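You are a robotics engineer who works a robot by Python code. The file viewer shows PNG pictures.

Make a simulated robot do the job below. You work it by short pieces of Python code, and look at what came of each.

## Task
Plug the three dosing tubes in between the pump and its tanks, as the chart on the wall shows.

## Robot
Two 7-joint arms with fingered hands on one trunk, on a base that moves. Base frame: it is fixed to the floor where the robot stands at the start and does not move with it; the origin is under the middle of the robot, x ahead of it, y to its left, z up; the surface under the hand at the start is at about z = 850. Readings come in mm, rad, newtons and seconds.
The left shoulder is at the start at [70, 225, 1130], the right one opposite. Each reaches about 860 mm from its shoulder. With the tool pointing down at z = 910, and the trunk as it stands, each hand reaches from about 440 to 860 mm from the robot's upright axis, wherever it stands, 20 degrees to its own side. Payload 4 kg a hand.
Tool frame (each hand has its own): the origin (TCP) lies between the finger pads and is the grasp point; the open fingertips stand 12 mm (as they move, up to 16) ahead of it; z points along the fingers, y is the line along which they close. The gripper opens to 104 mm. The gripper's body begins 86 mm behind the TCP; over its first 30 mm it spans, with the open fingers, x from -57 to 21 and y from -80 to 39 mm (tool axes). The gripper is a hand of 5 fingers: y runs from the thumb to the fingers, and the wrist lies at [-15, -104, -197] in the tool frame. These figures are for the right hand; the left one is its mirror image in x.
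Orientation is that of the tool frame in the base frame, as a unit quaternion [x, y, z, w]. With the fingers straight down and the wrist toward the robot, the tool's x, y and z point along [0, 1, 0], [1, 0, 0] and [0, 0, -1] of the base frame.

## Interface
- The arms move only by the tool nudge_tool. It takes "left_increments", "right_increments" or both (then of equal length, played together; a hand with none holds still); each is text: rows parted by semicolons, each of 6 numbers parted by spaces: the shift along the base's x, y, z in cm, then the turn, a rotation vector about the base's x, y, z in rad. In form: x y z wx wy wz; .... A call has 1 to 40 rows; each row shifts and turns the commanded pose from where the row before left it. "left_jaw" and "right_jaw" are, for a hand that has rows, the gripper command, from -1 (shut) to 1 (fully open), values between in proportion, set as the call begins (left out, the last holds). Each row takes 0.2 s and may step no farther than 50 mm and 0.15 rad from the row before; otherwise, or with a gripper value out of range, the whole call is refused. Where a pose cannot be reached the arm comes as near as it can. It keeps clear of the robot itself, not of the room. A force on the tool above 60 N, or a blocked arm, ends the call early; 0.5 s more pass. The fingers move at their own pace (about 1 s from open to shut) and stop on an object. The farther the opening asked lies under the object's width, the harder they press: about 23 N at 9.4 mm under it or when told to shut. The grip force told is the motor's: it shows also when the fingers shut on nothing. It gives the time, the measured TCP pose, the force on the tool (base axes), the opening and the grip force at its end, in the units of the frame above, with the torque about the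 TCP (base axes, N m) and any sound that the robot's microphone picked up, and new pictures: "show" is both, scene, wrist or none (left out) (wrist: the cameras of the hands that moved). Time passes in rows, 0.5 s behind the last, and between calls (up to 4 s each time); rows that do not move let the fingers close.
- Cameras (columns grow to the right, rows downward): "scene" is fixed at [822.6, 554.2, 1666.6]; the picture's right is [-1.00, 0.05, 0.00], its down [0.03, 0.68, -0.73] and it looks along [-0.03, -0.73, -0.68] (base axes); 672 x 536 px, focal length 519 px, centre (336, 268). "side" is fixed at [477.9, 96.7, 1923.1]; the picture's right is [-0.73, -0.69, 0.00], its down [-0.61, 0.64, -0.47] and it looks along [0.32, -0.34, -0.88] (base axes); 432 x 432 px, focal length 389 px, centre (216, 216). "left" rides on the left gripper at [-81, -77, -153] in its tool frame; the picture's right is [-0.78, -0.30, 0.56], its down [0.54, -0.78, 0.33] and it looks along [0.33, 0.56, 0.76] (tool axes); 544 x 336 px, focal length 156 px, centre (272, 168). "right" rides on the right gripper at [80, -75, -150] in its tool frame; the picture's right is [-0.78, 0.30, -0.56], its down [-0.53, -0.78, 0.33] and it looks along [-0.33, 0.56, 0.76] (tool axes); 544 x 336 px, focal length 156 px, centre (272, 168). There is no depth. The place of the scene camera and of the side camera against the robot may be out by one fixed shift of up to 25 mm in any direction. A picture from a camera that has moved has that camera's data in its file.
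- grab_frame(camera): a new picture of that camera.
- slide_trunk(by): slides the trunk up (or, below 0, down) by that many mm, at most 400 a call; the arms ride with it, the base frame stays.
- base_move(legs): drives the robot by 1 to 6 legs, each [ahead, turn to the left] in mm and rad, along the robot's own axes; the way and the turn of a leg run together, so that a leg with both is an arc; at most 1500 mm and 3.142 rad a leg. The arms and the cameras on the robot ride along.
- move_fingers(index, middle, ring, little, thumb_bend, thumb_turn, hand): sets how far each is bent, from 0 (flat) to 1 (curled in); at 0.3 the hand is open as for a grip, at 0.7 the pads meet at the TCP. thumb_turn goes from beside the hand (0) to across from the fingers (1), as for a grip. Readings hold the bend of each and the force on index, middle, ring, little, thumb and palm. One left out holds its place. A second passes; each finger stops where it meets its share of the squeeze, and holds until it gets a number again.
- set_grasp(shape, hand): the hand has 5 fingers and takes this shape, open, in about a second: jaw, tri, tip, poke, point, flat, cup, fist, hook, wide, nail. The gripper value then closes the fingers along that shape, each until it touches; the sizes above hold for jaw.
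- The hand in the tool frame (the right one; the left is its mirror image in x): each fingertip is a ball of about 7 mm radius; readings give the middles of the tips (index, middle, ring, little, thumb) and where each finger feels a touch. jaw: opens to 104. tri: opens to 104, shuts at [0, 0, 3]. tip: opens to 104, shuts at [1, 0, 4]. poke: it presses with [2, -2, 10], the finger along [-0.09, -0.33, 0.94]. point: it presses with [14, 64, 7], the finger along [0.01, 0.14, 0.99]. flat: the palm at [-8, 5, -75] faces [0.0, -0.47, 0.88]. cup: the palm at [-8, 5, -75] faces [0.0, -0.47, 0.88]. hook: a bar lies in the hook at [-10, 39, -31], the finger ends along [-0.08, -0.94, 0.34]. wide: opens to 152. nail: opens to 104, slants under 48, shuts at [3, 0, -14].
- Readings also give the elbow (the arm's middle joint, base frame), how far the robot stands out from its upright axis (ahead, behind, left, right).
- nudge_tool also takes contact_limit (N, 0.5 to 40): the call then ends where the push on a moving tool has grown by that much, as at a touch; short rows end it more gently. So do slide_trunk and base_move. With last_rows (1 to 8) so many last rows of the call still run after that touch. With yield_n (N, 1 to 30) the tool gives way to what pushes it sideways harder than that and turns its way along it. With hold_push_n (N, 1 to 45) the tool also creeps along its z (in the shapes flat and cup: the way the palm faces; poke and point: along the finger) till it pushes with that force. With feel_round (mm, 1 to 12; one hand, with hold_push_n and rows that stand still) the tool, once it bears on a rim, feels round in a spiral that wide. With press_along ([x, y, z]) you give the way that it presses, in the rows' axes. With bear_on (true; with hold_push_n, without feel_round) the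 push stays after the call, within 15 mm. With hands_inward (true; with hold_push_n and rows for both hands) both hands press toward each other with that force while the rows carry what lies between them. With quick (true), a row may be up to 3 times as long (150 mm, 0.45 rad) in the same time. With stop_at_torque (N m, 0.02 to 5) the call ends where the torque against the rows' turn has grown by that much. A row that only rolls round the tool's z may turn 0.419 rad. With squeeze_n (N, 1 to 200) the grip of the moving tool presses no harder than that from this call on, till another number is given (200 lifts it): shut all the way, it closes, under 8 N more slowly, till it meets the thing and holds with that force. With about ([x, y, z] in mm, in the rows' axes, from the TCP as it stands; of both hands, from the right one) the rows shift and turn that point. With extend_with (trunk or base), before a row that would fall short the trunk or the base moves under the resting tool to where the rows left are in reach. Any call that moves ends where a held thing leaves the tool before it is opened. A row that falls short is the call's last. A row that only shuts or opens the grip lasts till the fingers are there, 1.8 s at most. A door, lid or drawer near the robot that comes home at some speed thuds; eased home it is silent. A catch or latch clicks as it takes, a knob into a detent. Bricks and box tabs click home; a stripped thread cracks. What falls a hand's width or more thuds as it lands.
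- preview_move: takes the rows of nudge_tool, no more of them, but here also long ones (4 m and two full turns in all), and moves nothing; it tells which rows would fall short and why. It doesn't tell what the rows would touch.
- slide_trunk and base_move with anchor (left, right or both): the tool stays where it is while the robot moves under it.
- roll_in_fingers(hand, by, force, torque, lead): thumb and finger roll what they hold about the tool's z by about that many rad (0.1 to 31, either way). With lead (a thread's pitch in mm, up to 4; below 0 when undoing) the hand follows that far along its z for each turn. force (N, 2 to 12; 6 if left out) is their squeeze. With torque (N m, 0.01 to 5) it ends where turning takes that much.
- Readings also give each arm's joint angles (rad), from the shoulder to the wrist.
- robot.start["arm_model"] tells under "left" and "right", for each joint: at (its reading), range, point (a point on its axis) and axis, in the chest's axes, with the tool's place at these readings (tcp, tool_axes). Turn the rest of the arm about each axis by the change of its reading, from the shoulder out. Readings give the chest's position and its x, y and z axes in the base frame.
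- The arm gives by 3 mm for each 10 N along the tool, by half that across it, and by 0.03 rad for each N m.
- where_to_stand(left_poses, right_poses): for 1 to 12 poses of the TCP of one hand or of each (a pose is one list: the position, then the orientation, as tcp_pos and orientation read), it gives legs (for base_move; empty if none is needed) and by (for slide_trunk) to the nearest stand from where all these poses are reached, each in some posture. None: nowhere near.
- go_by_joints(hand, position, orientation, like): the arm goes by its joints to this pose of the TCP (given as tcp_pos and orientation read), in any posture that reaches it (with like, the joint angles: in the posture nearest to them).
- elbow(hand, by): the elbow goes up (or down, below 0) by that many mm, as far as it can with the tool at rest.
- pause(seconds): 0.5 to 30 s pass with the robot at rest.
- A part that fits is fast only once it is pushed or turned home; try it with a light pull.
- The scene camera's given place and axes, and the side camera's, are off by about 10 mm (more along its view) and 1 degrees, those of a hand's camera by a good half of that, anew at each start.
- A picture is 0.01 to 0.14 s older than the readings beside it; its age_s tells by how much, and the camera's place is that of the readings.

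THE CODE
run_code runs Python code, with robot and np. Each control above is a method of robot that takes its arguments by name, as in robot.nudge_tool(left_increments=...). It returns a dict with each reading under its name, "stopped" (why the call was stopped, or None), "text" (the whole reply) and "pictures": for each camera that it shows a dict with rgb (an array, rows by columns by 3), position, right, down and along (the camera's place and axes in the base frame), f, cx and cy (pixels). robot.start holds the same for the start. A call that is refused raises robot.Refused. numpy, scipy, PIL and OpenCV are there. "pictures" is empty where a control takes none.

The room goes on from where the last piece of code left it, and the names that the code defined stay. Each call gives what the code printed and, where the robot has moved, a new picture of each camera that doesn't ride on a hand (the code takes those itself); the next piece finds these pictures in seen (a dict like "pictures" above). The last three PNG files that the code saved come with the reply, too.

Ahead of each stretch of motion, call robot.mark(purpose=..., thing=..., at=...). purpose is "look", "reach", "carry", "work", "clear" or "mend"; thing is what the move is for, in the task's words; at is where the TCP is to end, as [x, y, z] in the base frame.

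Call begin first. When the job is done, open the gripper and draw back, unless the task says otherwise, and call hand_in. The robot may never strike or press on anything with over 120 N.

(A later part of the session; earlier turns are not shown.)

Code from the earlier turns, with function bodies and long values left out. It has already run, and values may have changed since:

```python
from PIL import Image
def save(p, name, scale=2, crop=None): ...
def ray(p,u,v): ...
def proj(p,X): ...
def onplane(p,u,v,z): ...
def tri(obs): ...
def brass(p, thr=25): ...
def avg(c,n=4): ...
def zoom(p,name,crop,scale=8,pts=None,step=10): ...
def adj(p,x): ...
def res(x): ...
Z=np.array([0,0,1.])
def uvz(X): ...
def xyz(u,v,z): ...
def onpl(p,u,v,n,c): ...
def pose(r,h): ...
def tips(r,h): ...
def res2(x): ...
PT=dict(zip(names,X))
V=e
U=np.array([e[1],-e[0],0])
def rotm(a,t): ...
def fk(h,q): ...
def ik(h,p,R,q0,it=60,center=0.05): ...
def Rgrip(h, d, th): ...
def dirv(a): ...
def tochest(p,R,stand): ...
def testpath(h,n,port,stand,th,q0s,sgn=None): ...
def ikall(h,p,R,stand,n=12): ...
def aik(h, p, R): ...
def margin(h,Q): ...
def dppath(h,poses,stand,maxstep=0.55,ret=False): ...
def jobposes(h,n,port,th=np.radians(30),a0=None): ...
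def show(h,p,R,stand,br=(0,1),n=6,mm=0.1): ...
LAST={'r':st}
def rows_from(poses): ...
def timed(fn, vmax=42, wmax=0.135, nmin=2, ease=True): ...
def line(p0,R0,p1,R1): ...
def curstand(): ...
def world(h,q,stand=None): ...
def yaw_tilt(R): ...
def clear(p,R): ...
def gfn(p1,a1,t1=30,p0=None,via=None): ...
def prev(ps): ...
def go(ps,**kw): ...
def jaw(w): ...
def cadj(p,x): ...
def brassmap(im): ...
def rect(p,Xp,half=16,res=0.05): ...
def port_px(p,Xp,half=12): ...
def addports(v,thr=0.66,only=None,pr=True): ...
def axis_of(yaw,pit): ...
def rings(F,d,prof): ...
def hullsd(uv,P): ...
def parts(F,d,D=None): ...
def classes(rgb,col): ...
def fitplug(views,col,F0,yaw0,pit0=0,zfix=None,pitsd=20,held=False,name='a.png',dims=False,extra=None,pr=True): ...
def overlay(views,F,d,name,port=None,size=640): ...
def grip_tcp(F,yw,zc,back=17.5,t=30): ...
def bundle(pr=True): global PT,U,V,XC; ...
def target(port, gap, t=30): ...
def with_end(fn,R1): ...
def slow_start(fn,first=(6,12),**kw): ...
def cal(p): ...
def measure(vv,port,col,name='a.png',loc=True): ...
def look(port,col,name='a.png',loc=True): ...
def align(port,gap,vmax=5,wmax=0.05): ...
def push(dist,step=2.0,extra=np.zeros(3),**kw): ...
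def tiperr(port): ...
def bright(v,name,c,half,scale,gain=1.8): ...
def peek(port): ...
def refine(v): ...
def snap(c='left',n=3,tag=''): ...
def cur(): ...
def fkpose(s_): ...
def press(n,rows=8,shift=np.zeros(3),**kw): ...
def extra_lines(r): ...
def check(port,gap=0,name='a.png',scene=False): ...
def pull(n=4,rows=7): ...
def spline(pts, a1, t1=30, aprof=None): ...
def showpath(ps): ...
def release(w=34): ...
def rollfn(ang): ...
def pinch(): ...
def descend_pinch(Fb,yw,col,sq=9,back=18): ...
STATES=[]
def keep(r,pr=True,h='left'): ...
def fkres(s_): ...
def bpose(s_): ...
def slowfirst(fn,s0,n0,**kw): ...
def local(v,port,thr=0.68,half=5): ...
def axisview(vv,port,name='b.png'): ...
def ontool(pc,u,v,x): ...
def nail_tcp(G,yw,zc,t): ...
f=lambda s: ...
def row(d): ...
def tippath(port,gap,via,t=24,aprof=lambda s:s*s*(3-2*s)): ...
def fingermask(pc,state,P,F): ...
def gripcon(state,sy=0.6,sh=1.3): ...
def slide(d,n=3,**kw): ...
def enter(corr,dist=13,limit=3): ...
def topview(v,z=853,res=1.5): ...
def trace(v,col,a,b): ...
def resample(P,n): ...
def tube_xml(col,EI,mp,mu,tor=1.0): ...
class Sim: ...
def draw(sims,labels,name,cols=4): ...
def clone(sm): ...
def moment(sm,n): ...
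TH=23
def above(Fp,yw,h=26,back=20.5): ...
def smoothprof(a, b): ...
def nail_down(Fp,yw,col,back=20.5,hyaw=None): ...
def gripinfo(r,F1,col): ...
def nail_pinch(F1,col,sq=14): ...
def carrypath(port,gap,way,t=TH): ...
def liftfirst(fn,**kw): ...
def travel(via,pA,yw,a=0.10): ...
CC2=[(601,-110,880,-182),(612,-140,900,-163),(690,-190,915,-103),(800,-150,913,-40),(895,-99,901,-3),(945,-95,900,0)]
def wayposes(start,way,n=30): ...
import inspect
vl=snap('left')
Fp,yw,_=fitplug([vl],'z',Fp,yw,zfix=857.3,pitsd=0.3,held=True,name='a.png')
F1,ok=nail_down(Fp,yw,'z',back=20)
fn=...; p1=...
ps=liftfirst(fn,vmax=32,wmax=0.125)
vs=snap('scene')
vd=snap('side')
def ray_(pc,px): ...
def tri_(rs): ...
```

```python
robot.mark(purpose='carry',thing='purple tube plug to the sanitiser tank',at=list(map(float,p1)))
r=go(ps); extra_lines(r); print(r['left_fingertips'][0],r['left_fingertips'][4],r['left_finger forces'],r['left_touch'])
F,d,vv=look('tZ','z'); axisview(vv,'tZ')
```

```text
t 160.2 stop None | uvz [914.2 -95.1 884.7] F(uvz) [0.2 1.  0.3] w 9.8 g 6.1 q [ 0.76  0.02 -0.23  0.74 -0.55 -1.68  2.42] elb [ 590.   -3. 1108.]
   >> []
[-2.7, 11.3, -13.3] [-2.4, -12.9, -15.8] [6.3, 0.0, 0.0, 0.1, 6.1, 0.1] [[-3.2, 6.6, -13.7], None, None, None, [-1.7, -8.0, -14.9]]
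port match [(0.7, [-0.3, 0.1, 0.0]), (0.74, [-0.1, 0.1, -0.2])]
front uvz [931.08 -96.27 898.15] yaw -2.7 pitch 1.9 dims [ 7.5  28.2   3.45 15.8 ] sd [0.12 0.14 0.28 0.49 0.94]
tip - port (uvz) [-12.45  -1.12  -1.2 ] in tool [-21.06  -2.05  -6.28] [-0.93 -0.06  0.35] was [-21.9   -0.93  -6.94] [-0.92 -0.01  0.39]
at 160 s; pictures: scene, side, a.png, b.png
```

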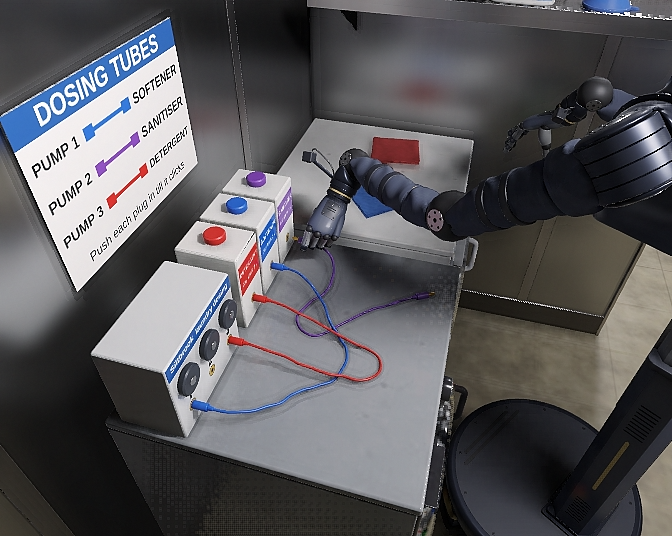

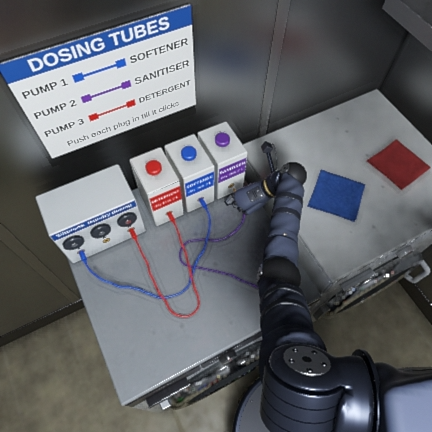

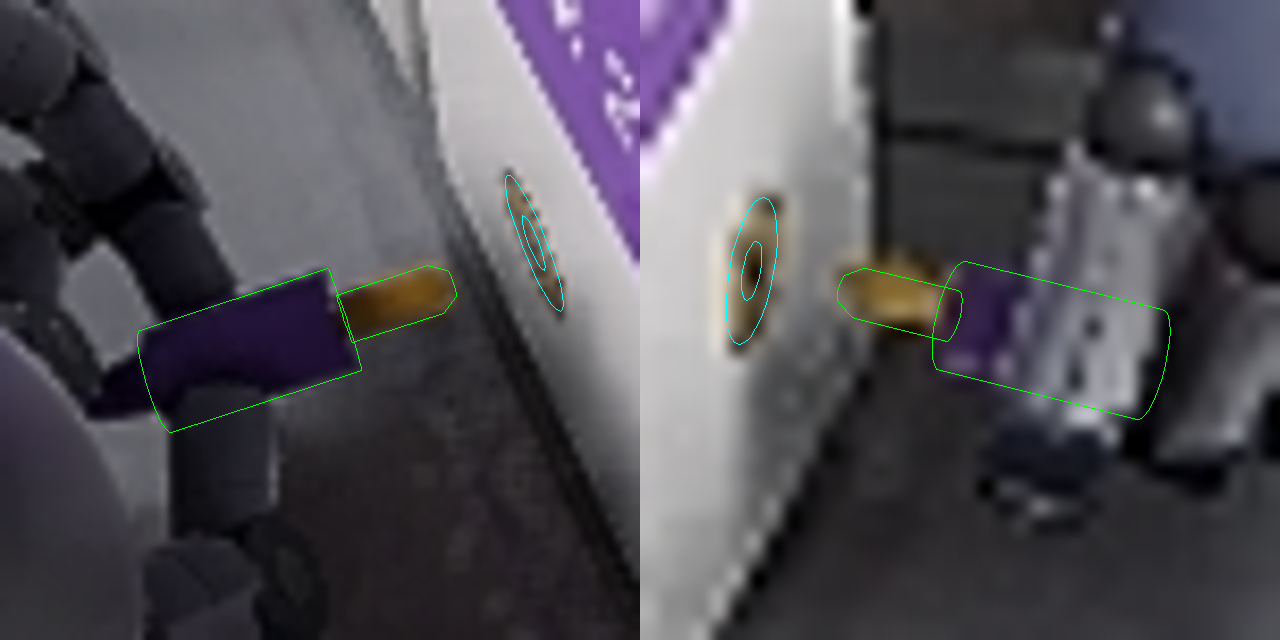

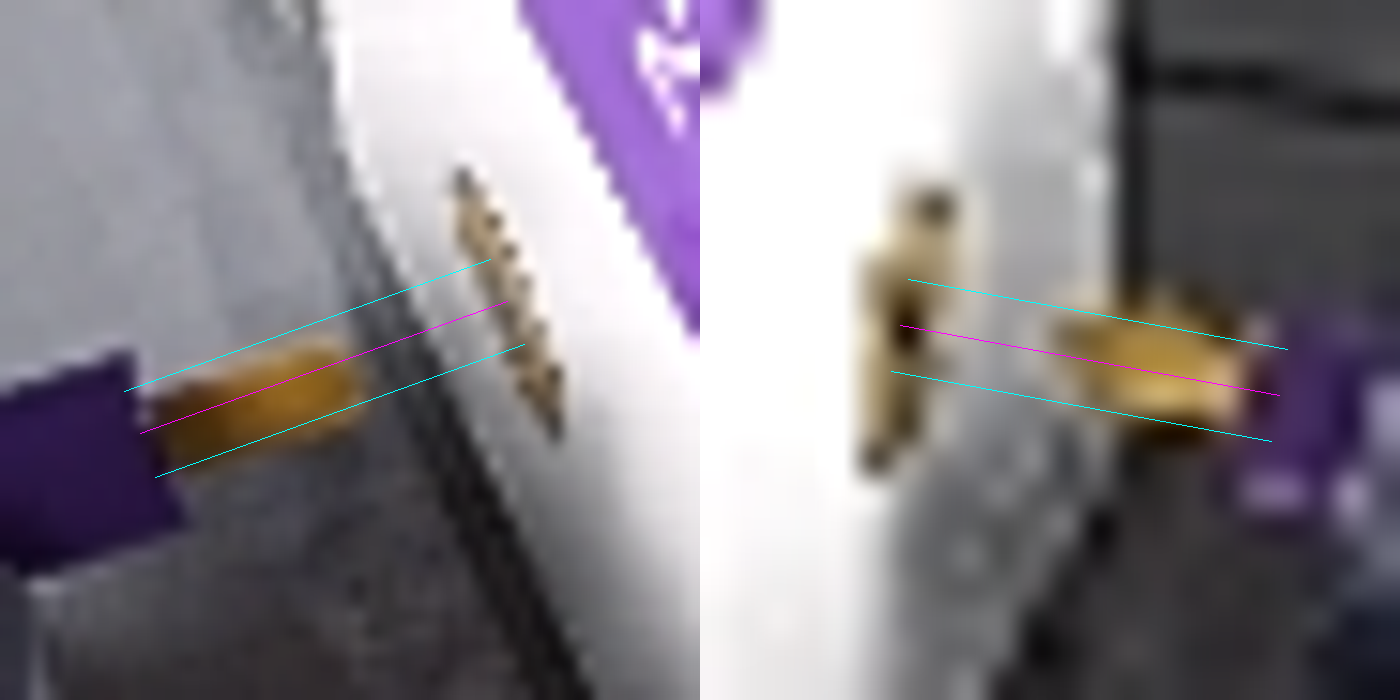

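```python
ps=align('tZ',6.5,vmax=3); robot.mark(purpose='carry',thing='purple tube plug to the sanitiser tank',at=list(map(float,ps[-1][0])))
r=go(ps); F,d,vv=look('tZ','z'); axisview(vv,'tZ')
```

```text
t 161.1 stop None | uvz [919.4 -96.2 886.8] F(uvz) [-0.5  0.3  0.3] w 9.9 g 7.0 q [ 0.84  0.   -0.21  0.61 -0.54 -1.68  2.45] elb [ 602.  -15. 1126.]
port match [(0.56, None), (0.69, [-0.4, -0.0, -0.2])]
front uvz [936.65 -96.96 900.44] yaw -0.5 pitch 0.1 dims [ 7.5  28.2   3.45 15.8 ] sd [0.11 0.14 0.28 0.5  0.94]
tip - port (uvz) [-6.86 -1.22  0.6 ] in tool [-20.96  -2.36  -6.26] [-0.93 -0.07  0.35] was [-21.06  -2.05  -6.28] [-0.93 -0.06  0.35]
at 161 s; pictures: scene, side, a.png, b.png
```

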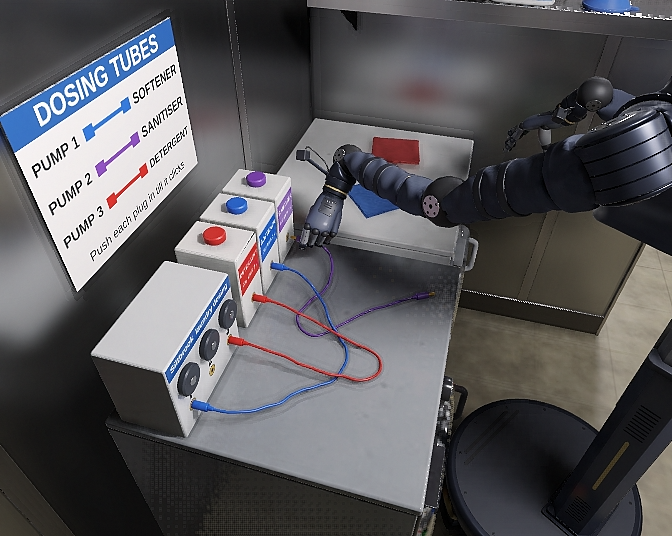

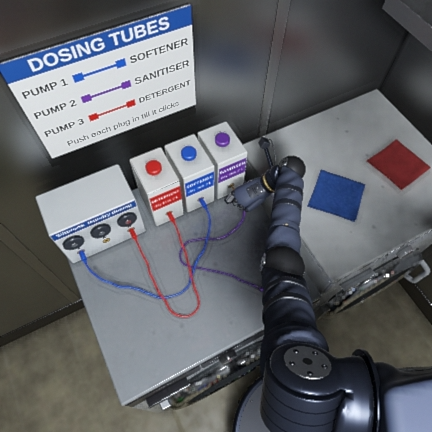

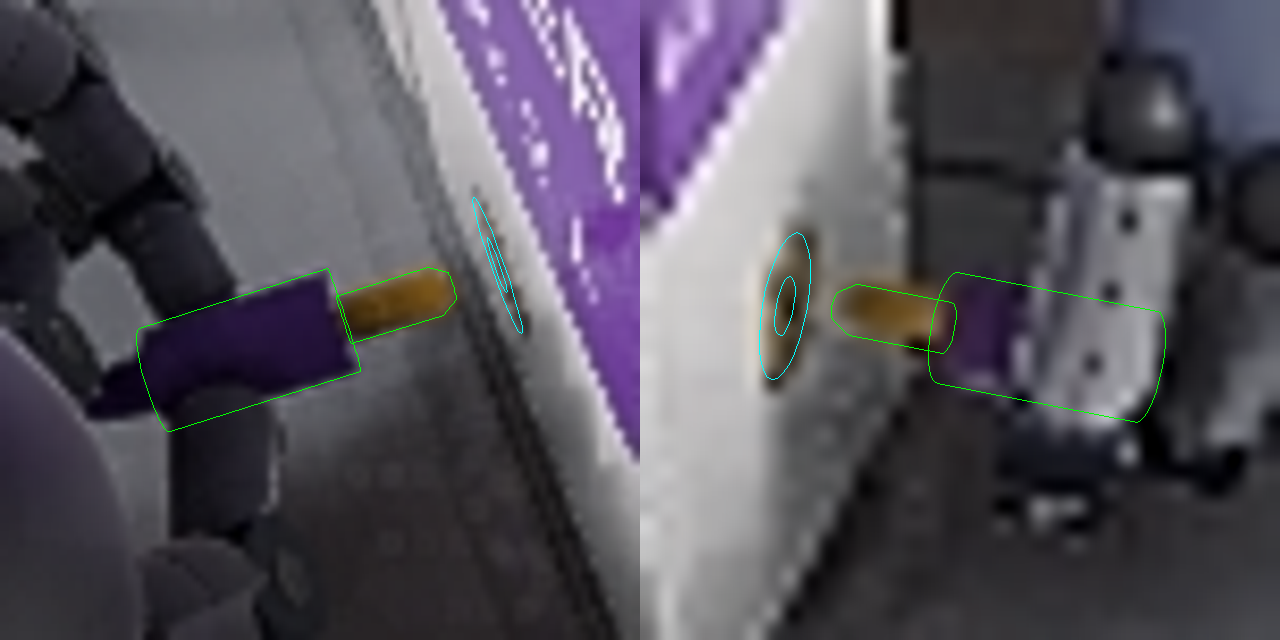

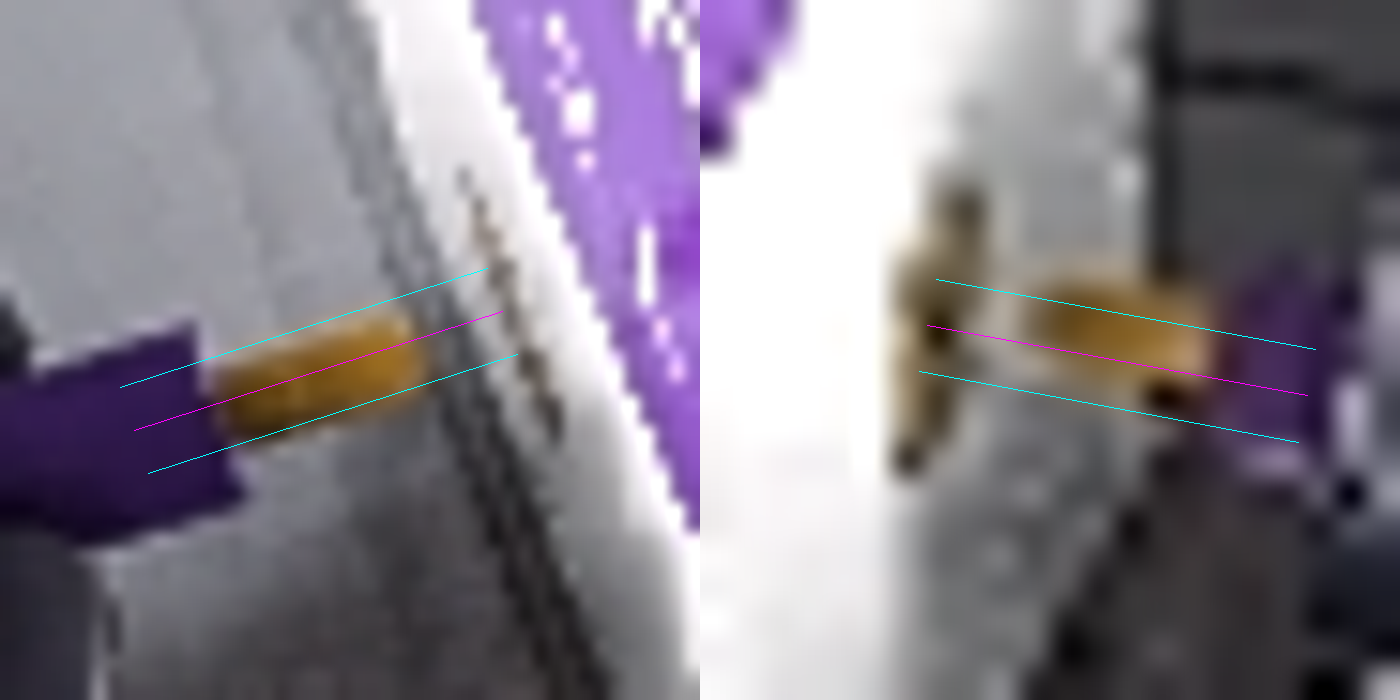

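```python
p,R=cur()
for dd in (23,30,40):
    print(dd,robot.preview_move(left_increments='; '.join([row(U*dd/5)]*5))['text'][:300])
    show('left',p+U*dd,R,curstand(),br=(0,1),n=3)
print(curstand(),LAST['r']['trunk travel left (down, up)'])
```

```text
23 every row is in reach
left fingertips at the last pose, as now bent (base frame): [[859.0, -388.0, 901.0], [830.0, -394.0, 940.0], [812.0, -391.0, 940.0], [799.0, -389.0, 940.0], [851.0, -412.0, 903.0]]
30 left hand would fall short: row 5 (row 5: the arm is stretched; short by 7.0 mm and 0.0 rad; the last pose is in reach with the trunk moved by -50.0 mm; with extend_with the robot looks for a place from which the rows are in reach)
left fingertips at the last pose, as now bent (base frame): [[866.0,
out of reach
40 left hand would fall short: row 4, 5 (row 4: the arm is stretched; short by 8.0 mm and 0.0 rad; the last pose is in reach with the trunk moved by -50.0 mm; with extend_with the robot looks for a place from which the rows are in reach)
left fingertips at the last pose, as now bent (base frame): [[876
out of reach
(187.0, -89.3, -0.904, 1329.7) [-825.0, 115.0]
at 161 s; pictures: scene, side
```

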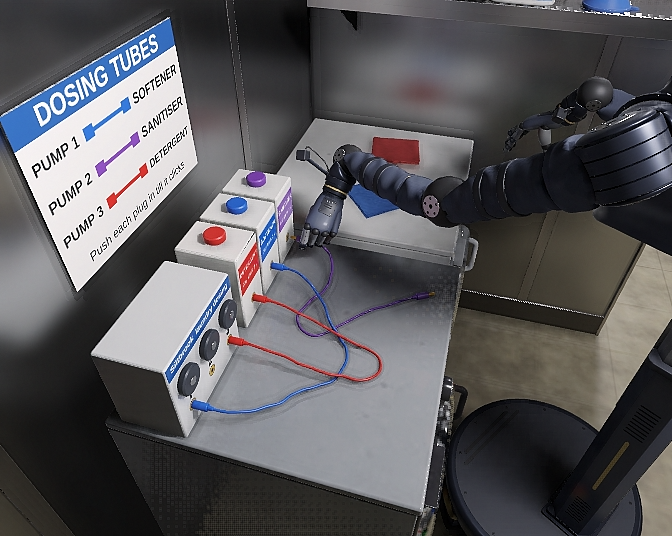

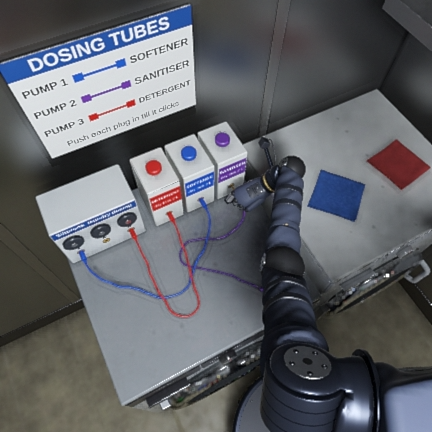

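```python
vs=snap('scene',n=5); im,us,vs_=topview(vs,z=854,res=0.75)
Image.fromarray(np.clip(im*1.6,0,255).astype(np.uint8)).save('b.png')
pc=cal(vs); o,d=ray_(pc,(427,295)); X=o+d*(857.3-o[2])/d[2]; print(uvz(X))
Fz,ywz,_=fitplug([vs],'z',X,-160,zfix=857.3,pitsd=0.3,name='a.png')
r=LAST['r']; print(uvz(np.array(r['right_tcp_pos'])),uvz(np.array(r['right_elbow'])),r['stands out'],r['right_joint angles'])
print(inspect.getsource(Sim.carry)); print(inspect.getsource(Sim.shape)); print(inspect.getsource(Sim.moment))
```

```text
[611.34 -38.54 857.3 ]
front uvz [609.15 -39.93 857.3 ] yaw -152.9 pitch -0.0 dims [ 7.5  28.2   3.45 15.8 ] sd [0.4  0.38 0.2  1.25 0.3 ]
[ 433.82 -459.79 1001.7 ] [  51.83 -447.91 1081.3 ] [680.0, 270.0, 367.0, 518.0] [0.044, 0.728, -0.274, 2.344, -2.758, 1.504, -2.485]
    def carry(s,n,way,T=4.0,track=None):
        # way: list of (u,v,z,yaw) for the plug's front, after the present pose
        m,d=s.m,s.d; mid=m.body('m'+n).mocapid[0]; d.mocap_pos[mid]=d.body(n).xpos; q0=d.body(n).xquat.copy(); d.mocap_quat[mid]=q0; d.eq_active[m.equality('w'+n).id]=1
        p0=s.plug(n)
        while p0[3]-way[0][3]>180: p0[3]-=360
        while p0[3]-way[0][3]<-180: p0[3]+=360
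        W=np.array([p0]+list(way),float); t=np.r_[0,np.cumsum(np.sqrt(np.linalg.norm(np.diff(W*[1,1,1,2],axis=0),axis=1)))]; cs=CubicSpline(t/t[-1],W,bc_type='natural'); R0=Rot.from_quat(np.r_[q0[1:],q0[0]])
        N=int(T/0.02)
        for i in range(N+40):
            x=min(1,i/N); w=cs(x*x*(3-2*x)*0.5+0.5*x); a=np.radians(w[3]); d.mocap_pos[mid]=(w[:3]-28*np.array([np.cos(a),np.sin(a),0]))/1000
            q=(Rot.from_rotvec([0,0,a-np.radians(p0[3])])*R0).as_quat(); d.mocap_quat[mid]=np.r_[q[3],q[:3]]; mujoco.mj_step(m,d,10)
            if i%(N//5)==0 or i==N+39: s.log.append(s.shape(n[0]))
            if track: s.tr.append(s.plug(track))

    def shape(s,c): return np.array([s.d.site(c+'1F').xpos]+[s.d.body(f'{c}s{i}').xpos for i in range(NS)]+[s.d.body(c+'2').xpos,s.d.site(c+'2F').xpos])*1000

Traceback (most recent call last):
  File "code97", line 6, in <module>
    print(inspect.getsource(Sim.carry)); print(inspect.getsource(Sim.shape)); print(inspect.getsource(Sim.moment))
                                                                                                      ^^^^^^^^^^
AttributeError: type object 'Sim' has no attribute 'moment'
at 161 s; pictures: b.png, a.png
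```

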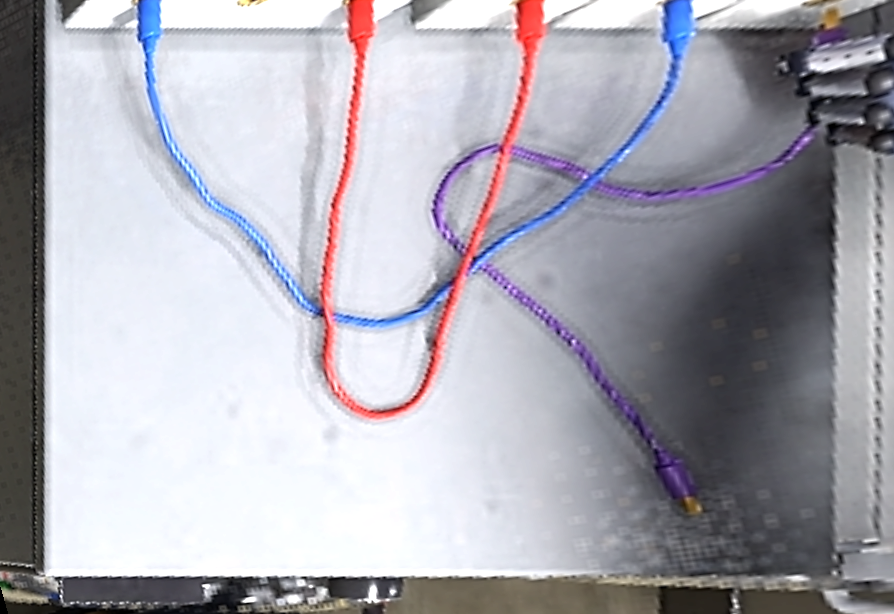

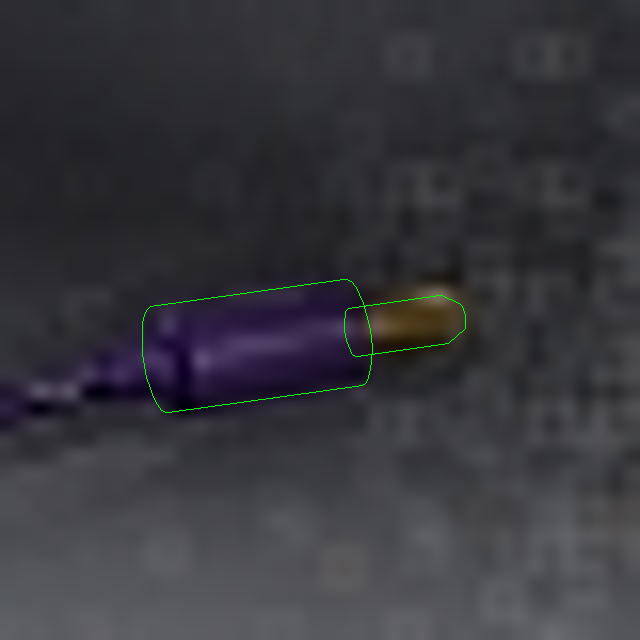

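```python
st=curstand()
CW=[(609,-40,882,-156),(600,0,905,-190),(630,150,925,-255),(770,290,930,-322),(895,308,903,-357),(945,309,900,-360),(968,309,900,-360)]
poses=wayposes((609,-40,857,-153),CW,n=34)
for dz in (40,0,-40,-60,-80,-100,-130,-160):
    s_=(st[0],st[1],st[2],st[3]+dz); m,qs=dppath('left',poses,s_,ret=True)
    rr=aik('left',*tochest(p+U*32,R,s_))
    print(dz,round(m,2),None if rr is None else round(rr[0][0,0,3],2))
    if qs is not None: print(qs[[0,8,16,24,-1]].round(2))
print(robot.start['arm_model']['left'])
```

```text
40 0.45 None
[[-0.24  0.16  0.24  1.73 -2.21  1.3   2.43]
 [ 0.16  0.93 -0.61  1.65 -1.49  1.26  2.11]
 [ 1.14  1.13 -1.92  1.65 -1.45  1.5   1.11]
 [ 1.13  1.28 -2.01  1.6  -2.26  1.36  0.16]
 [ 1.03  1.11 -1.86  1.08 -2.3   1.03 -0.34]]
0 0.34 None
[[-0.23  0.11  0.31  1.86 -2.26  1.44  2.48]
 [ 0.06  0.87 -0.36  1.75 -1.57  1.43  2.2 ]
 [ 1.32  1.18 -2.03  1.75 -1.4   1.54  1.14]
 [ 1.19  1.37 -1.96  1.71 -2.26  1.45  0.11]
 [ 1.09  1.2  -1.82  1.21 -2.33  1.12 -0.38]]
-40 0.22 0.47
[[-0.27  0.33  0.18  1.98 -2.13  1.35  2.71]
 [ 0.07  0.91 -0.32  1.85 -1.52  1.47  2.29]
 [ 1.14  1.27 -1.69  1.84 -1.44  1.72  1.18]
 [ 1.25  1.44 -1.92  1.8  -2.26  1.55  0.04]
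 [ 1.14  1.28 -1.76  1.32 -2.34  1.21 -0.43]]
-60 0.1 0.58
[[-0.29  0.49  0.1   2.03 -2.06  1.26  2.83]
 [ 0.03  0.8  -0.15  1.89 -1.59  1.63  2.33]
 [ 0.75  1.28 -1.18  1.88 -1.49  1.88  1.21]
 [ 0.9   1.48 -1.48  1.84 -2.28  1.62 -0.01]
 [ 1.05  1.32 -1.58  1.36 -2.37  1.28 -0.48]]
-80 0.06 0.66
[[ 1.59 -0.28  2.47  2.08  2.19  1.55  0.71]
 [ 1.71 -0.29  2.35  1.93  1.49  1.55  0.37]
 [ 1.76 -0.27  2.32  1.91  0.73  1.05 -0.44]
 [ 1.09 -0.28  1.63  1.87  1.74  0.85 -2.04]
 [ 1.01 -0.    1.48  1.4   1.88  0.85 -2.15]]
-100 0.05 0.72
[[ 1.64 -0.29  2.45  2.13  2.15  1.57  0.71]
 [ 1.76 -0.3   2.34  1.96  1.46  1.57  0.37]
 [ 1.8  -0.28  2.3   1.94  0.7   1.08 -0.45]
 [ 1.12 -0.28  1.6   1.9   1.73  0.88 -2.07]
 [ 1.04 -0.01  1.46  1.44  1.88  0.88 -2.18]]
-130 0.11 0.8
[[-1.    2.27  0.01  2.19  1.81  0.31  0.15]
 [-0.86  2.37  0.02  2.01  0.05  0.68  1.39]
 [-0.78  2.37 -0.02  1.98 -0.83  1.24  0.9 ]
 [-0.72  2.4  -0.35  1.94 -1.7   0.93  0.23]
 [-0.95  2.32 -0.21  1.49 -1.72  0.76 -0.22]]
-160 0.21 0.85
[[-0.88  1.99  0.12  2.25  0.87 -0.05  1.  ]
 [-0.74  2.32  0.02  2.04 -0.07  0.73  1.54]
 [-0.67  2.26  0.04  2.   -0.9   1.4   0.97]
 [-0.51  2.25 -0.33  1.98 -1.76  1.16  0.12]
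 [-0.79  2.18 -0.12  1.52 -1.83  0.95 -0.32]]
{'at': [1.87972, 0.13788, -0.90827, 1.11003, 0.96517, -1.92126, 0.74857], 'range': [[-1.15192, 2.96706], [-0.40143, 2.56563], [-2.56563, 2.56563], [0.03491, 2.51327], [-2.86234, 2.86234], [-2.00713, 2.00713], [-3.00197, 3.00197]], 'point': [[69.8, 155.2, 0.1], [69.8, 225.2, 0.0], [163.2, 238.8, 29.9], [379.5, 254.9, 111.9], [431.3, 201.0, 180.1], [503.8, 66.4, 325.2], [536.9, 66.4, 281.2]], 'axis': [[0.0, -1.0, 0.0001], [-0.3043, 0.0001, 0.9526], [-0.9435, -0.1374, -0.3014], [0.3204, -0.6093, -0.7253], [-0.3443, 0.6384, -0.6884], [-0.5431, -0.7335, -0.4086], [-0.6011, -0.0001, 0.7992]], 'slides': [False, False, False, False, False, False, False], 'tcp': [608.1, 51.4, 127.9], 'tool_axes': [[-0.001, 1.0, -0.0007], [1.0, 0.001, -0.0009], [-0.0009, -0.0007, -1.0]]}
at 161 s; pictures: none, as the robot has not moved
```

```python
robot.mark(purpose='carry',thing='purple tube plug to the sanitiser tank',at=list(map(float,cur()[0])))
r=keep(robot.slide_trunk(by=-60,anchor='left')); extra_lines(r); print(curstand())
F,d,vv=look('tZ','z'); axisview(vv,'tZ')
print(robot.preview_move(left_increments='; '.join([row(U*33/5)]*5))['text'][:100])
```

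```text
t 162.8 stop None | uvz [919.3 -95.6 888.7] F(uvz) [0.1 0.3 0.2] w 9.9 g 6.7 q [ 0.83  0.03 -0.23  0.83 -0.53 -1.85  2.34] elb [ 604.   -6. 1062.]
   >> []
(185.8, -89.2, -0.904, 1273.2)
port match [(0.55, None), (0.66, None)]
front uvz [936.54 -97.43 901.  ] yaw -0.4 pitch -2.4 dims [ 7.5  28.2   3.45 15.8 ] sd [0.11 0.14 0.27 0.49 0.93]
tip - port (uvz) [-6.98 -1.65  0.48] in tool [-21.1   -2.15  -5.74] [-0.92 -0.07  0.39] was [-20.96  -2.36  -6.26] [-0.93 -0.07  0.35]
every row is in reach
left fingertips at the last pose, as now bent (base frame): [[869.0, -390.0, 9
at 163 s; pictures: scene, side, a.png, b.png
```

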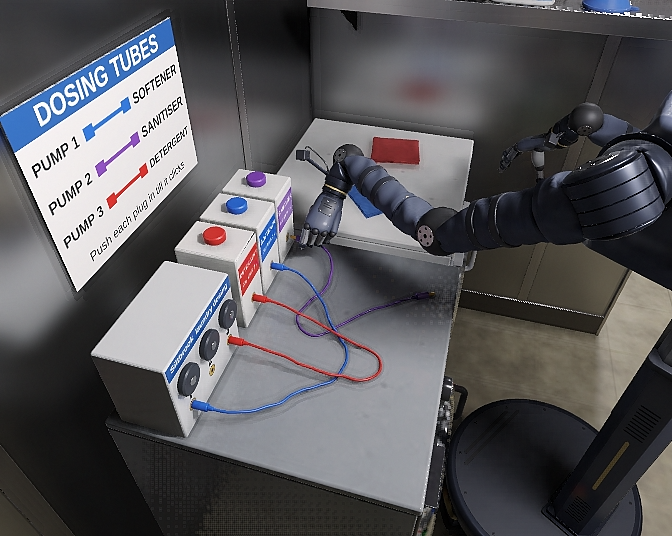

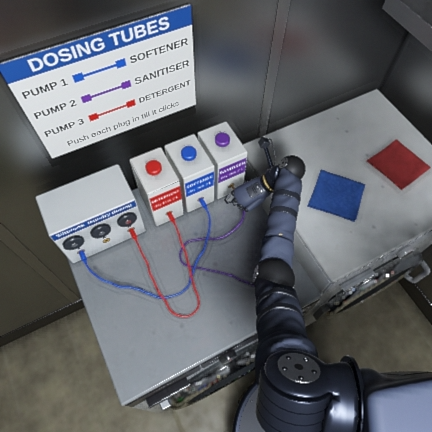

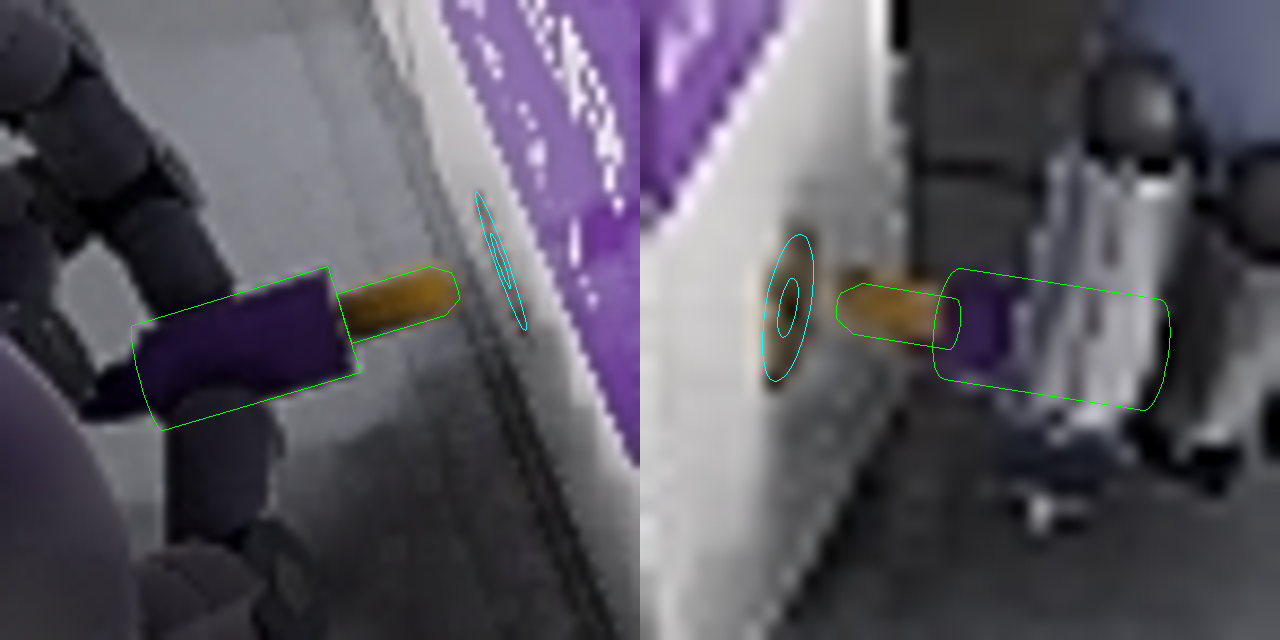

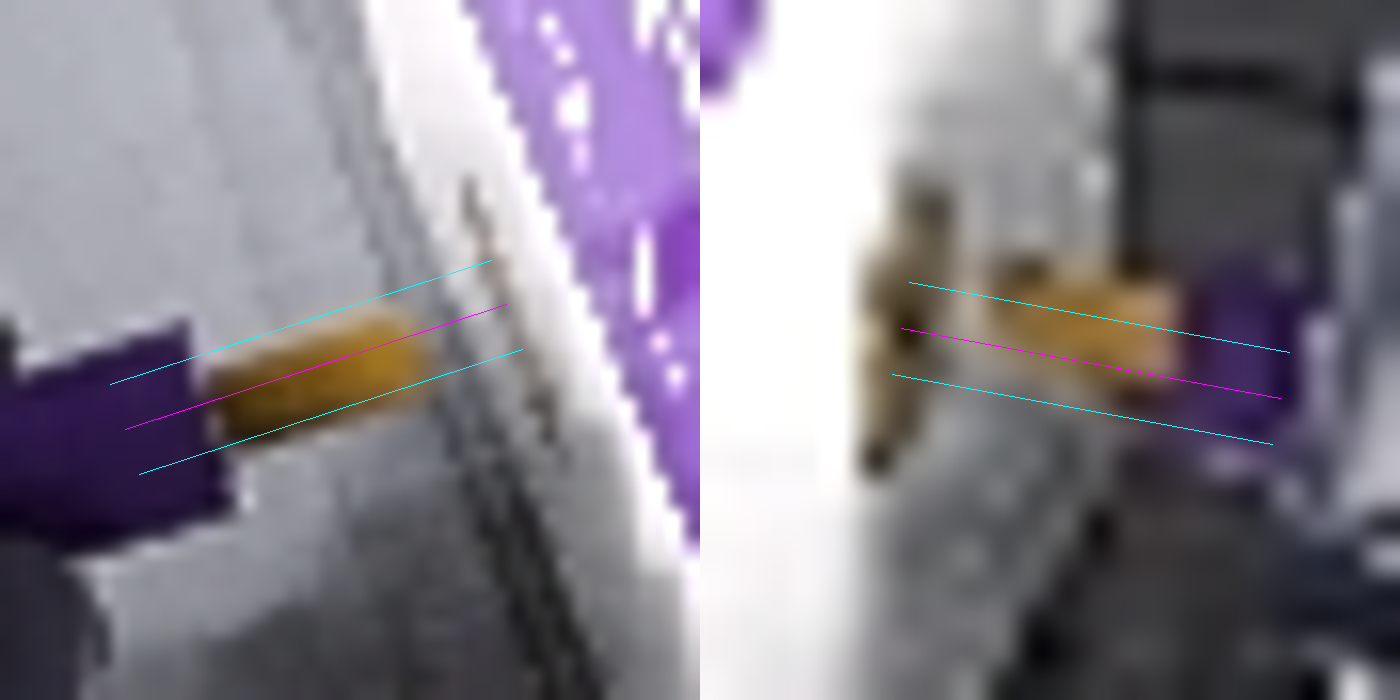

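```python
p,R=cur(); print('by old hold',uvz(p+R@(np.array([-20.96,-2.36,-6.26])+np.array([-0.93,-0.07,0.35])/np.linalg.norm([-0.93,-0.07,0.35])*15.8)-PT['tZ']),yaw_tilt(R))
corr=V*1.8-Z*1.2
robot.mark(purpose='work',thing='push the purple plug into the sanitiser tank',at=list(map(float,p+U*23+corr)))
r=keep(robot.nudge_tool(left_increments='; '.join([row(U*1.0+corr*0.6),row(U*1.0+corr*0.4)])))
F,d,vv=look('tZ','z'); axisview(vv,'tZ')
```

```text
by old hold [-7.28 -1.91  1.64] (np.float64(3.540846891601048), np.float64(20.914338329330214))
t 163.5 stop None | uvz [920.3 -93.9 886. ] F(uvz) [0.1 0.1 0.4] w 9.9 g 6.3 q [ 0.83  0.03 -0.22  0.83 -0.53 -1.84  2.34] elb [ 604.   -5. 1062.]
port match [(0.54, None), (0.53, None)]
front uvz [937.8  -95.57 899.99] yaw -2.0 pitch 1.5 dims [ 7.5  28.2   3.45 15.8 ] sd [0.12 0.14 0.28 0.48 0.92]
tip - port (uvz) [-5.72 -0.22  0.51] in tool [-21.24  -2.44  -6.92] [-0.94 -0.1   0.33] was [-21.1   -2.15  -5.74] [-0.92 -0.07  0.39]
at 164 s; pictures: scene, side, a.png, b.png
```

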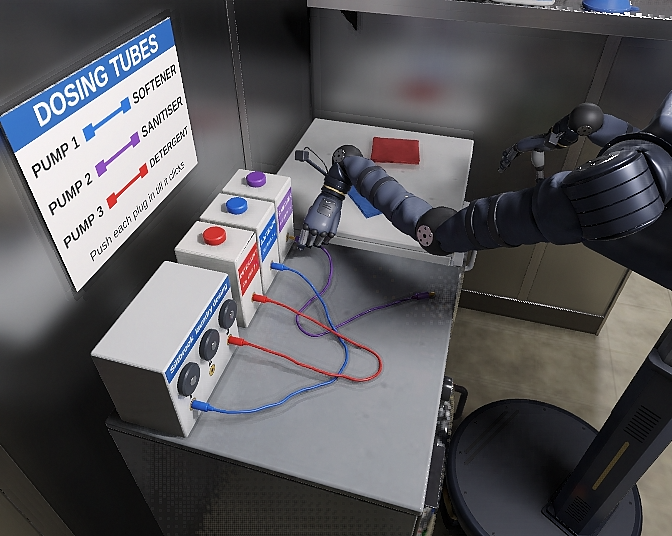

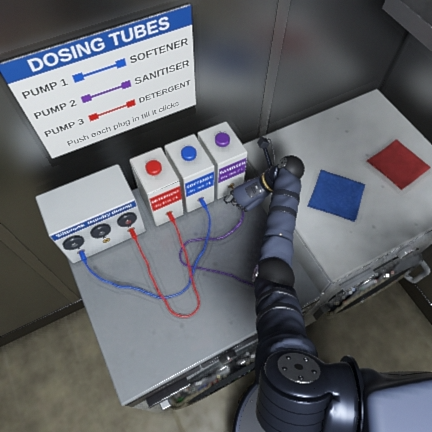

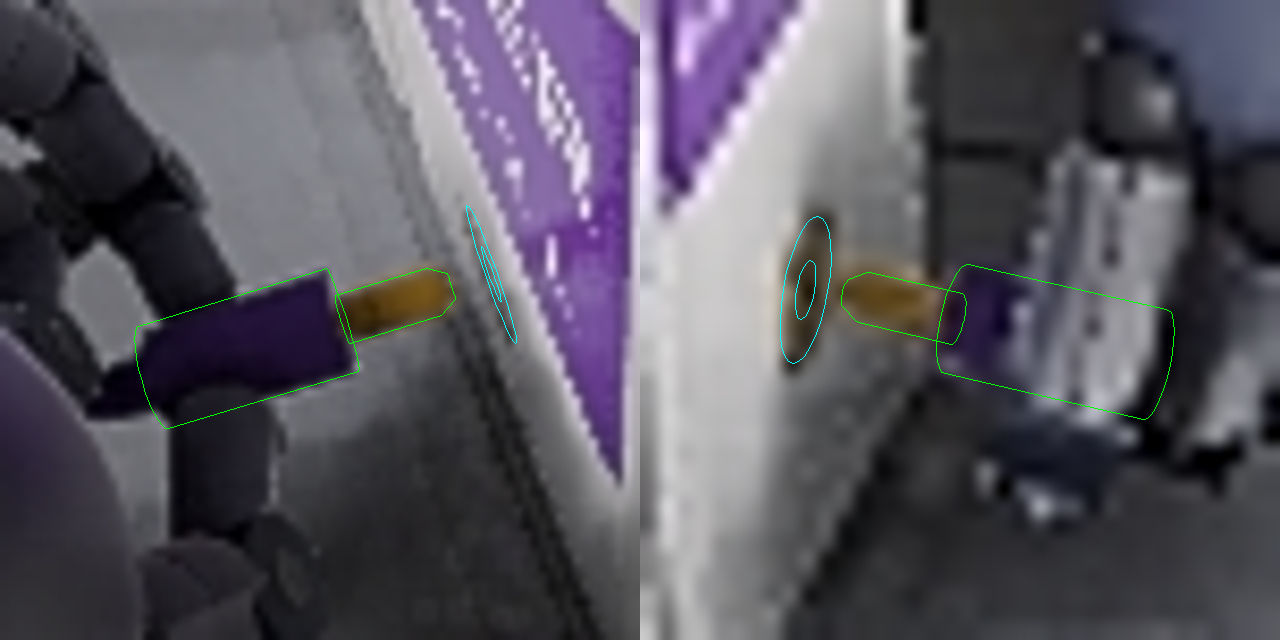

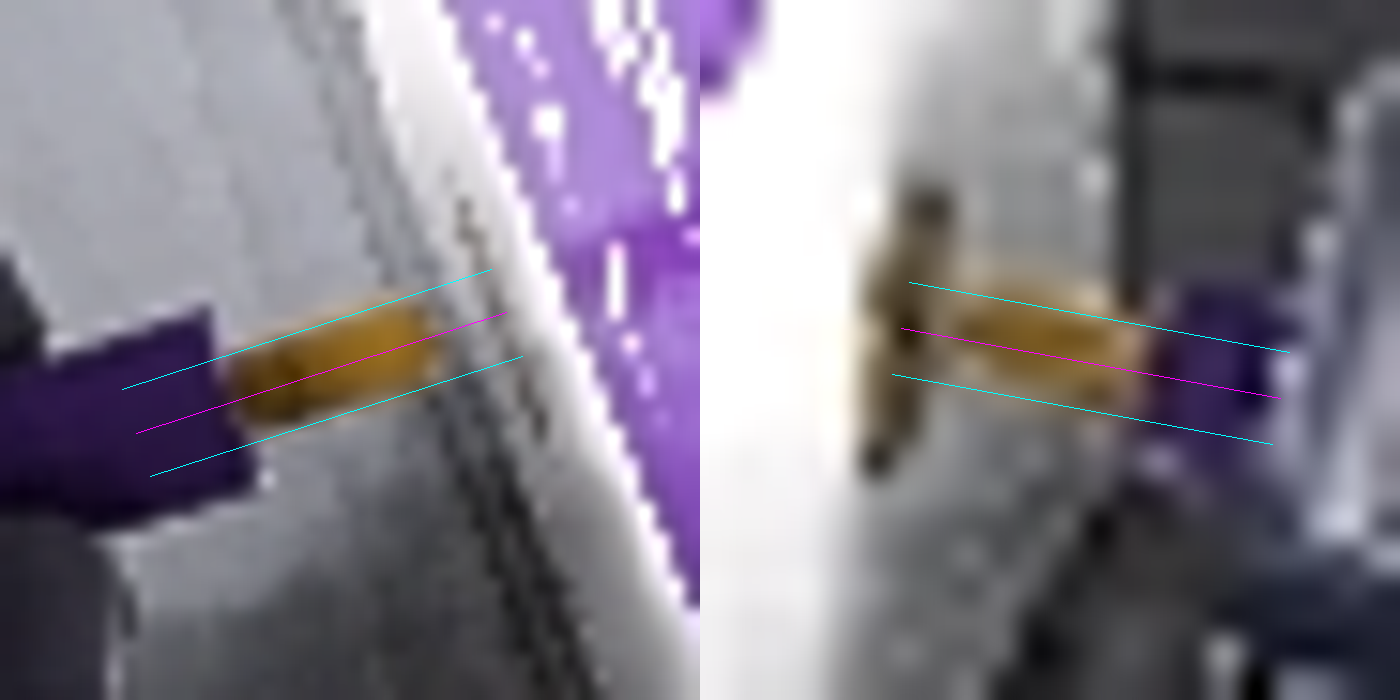

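```python
r=enter(V*0.4-Z*0.4,5.7+8)
F,d,vv=look('tZ','z',loc=False)
```

```text
t 165.9 stop stopped in row 8 (left hand): the force on the tool changed by as much as was asked; the commanded pose now lies on the row's line, as far along as the tool got | uvz [931.  -95.3 883.7] F(uvz) [-0.5 -0.2 -1. ] w 10.3 g 9.6 q [ 0.87  0.03 -0.22  0.74 -0.52 -1.79  2.36] elb [ 612.  -11. 1076.]
   moved [10.78 -0.91 -1.89] [931.08 -95.1  884.07] [-3.3, 10.4, -13.8] [-3.0, -14.4, -14.6] [7.5, 0.1, 0.1, 0.0, 7.5, 0.0] [[-3.3, 6.4, -15.3], None, None, None, [-2.6, -8.4, -14.0]]
   >> ["stopped in row 8 (left hand): the force on the tool changed by as much as was asked; the commanded pose now lies on the row's line, as far along as the tool got"]
front uvz [948.08 -95.79 897.26] yaw 1.8 pitch -1.6 dims [ 7.5  28.2   3.45 15.8 ] sd [0.11 0.15 0.28 0.5  0.94]
tip - port (uvz) [ 4.57  0.59 -3.07] in tool [-20.52  -1.72  -6.28] [-0.92 -0.03  0.38] was [-21.24  -2.44  -6.92] [-0.94 -0.1   0.33]
at 166 s; pictures: scene, side, a.png
```

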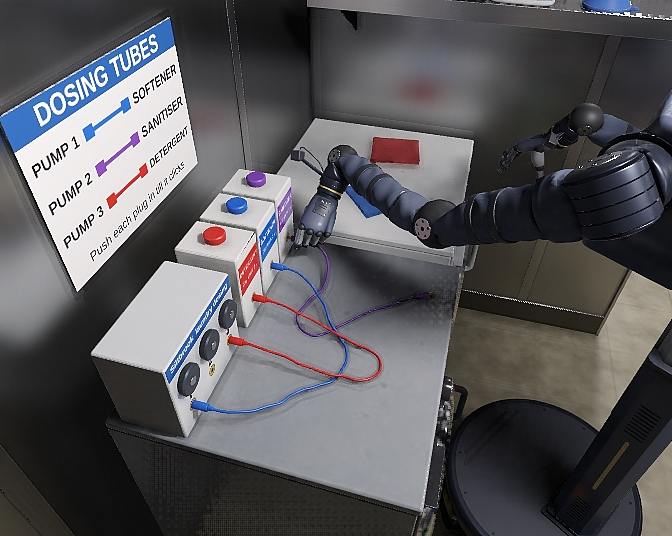

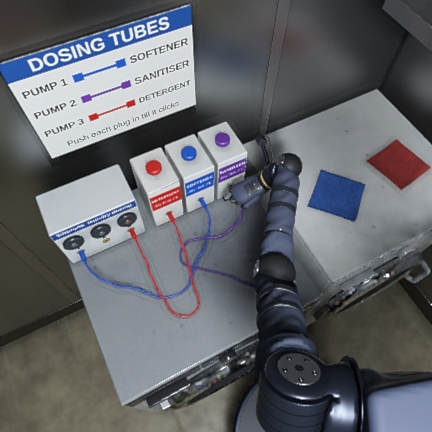

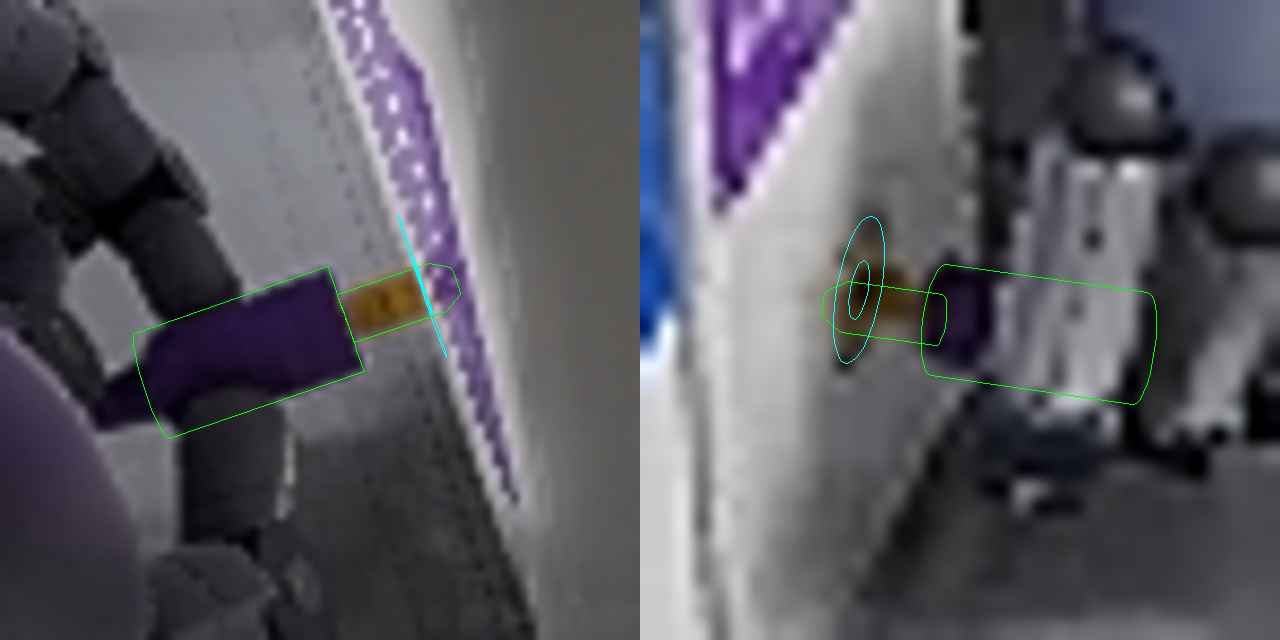

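```python
robot.mark(purpose='work',thing='press the purple plug home in the sanitiser tank',at=list(map(float,cur()[0]+U*11+Z)))
r=press(20,rows=10,shift=Z*1.0,squeeze_n=22)
if 'snap' in r['text']:
    robot.mark(purpose='work',thing='light check pull on the purple plug',at=list(map(float,cur()[0])))
    r=pull()
vs=snap('scene'); vl=snap('left')
c=proj(cal(vs),PT['tZ']); Image.fromarray(vs['rgb']).crop((int(c[0])-40,int(c[1])-40,int(c[0])+40,int(c[1])+40)).resize((640,640),Image.BICUBIC).save('a.png')
```

```text
t 168.2 stop None | uvz [945.3 -95.5 884.9] F(uvz) [-17.5   2.7  -0.6] w 9.3 g 22.2 q [ 0.96  0.03 -0.21  0.57 -0.52 -1.72  2.38] elb [ 626.  -19. 1101.]
    [945.92 -95.47 884.99] tq [-0.04 -0.26  0.06] [-4.1, 11.2, -15.3] [-0.9, -11.8, -16.5] [19.9, 0.0, 0.0, 0.0, 18.1, 0.0] [[-4.4, 7.2, -15.2], None, None, None, [-1.8, -6.9, -15.4]] None
   >> ['heard: snap']
t 169.7 stop None | uvz [942.7 -94.6 885.1] F(uvz) [ 5.7 -1.5 -1.6] w 8.5 g 22.1 q [ 0.91  0.03 -0.21  0.67 -0.52 -1.76  2.36] elb [ 619.  -14. 1084.]
   pull: moved -4.0 [941.95 -95.78 885.86] mean [ 1.71 -0.68 -1.  ]
   >> []
at 170 s; pictures: scene, side, a.png
```

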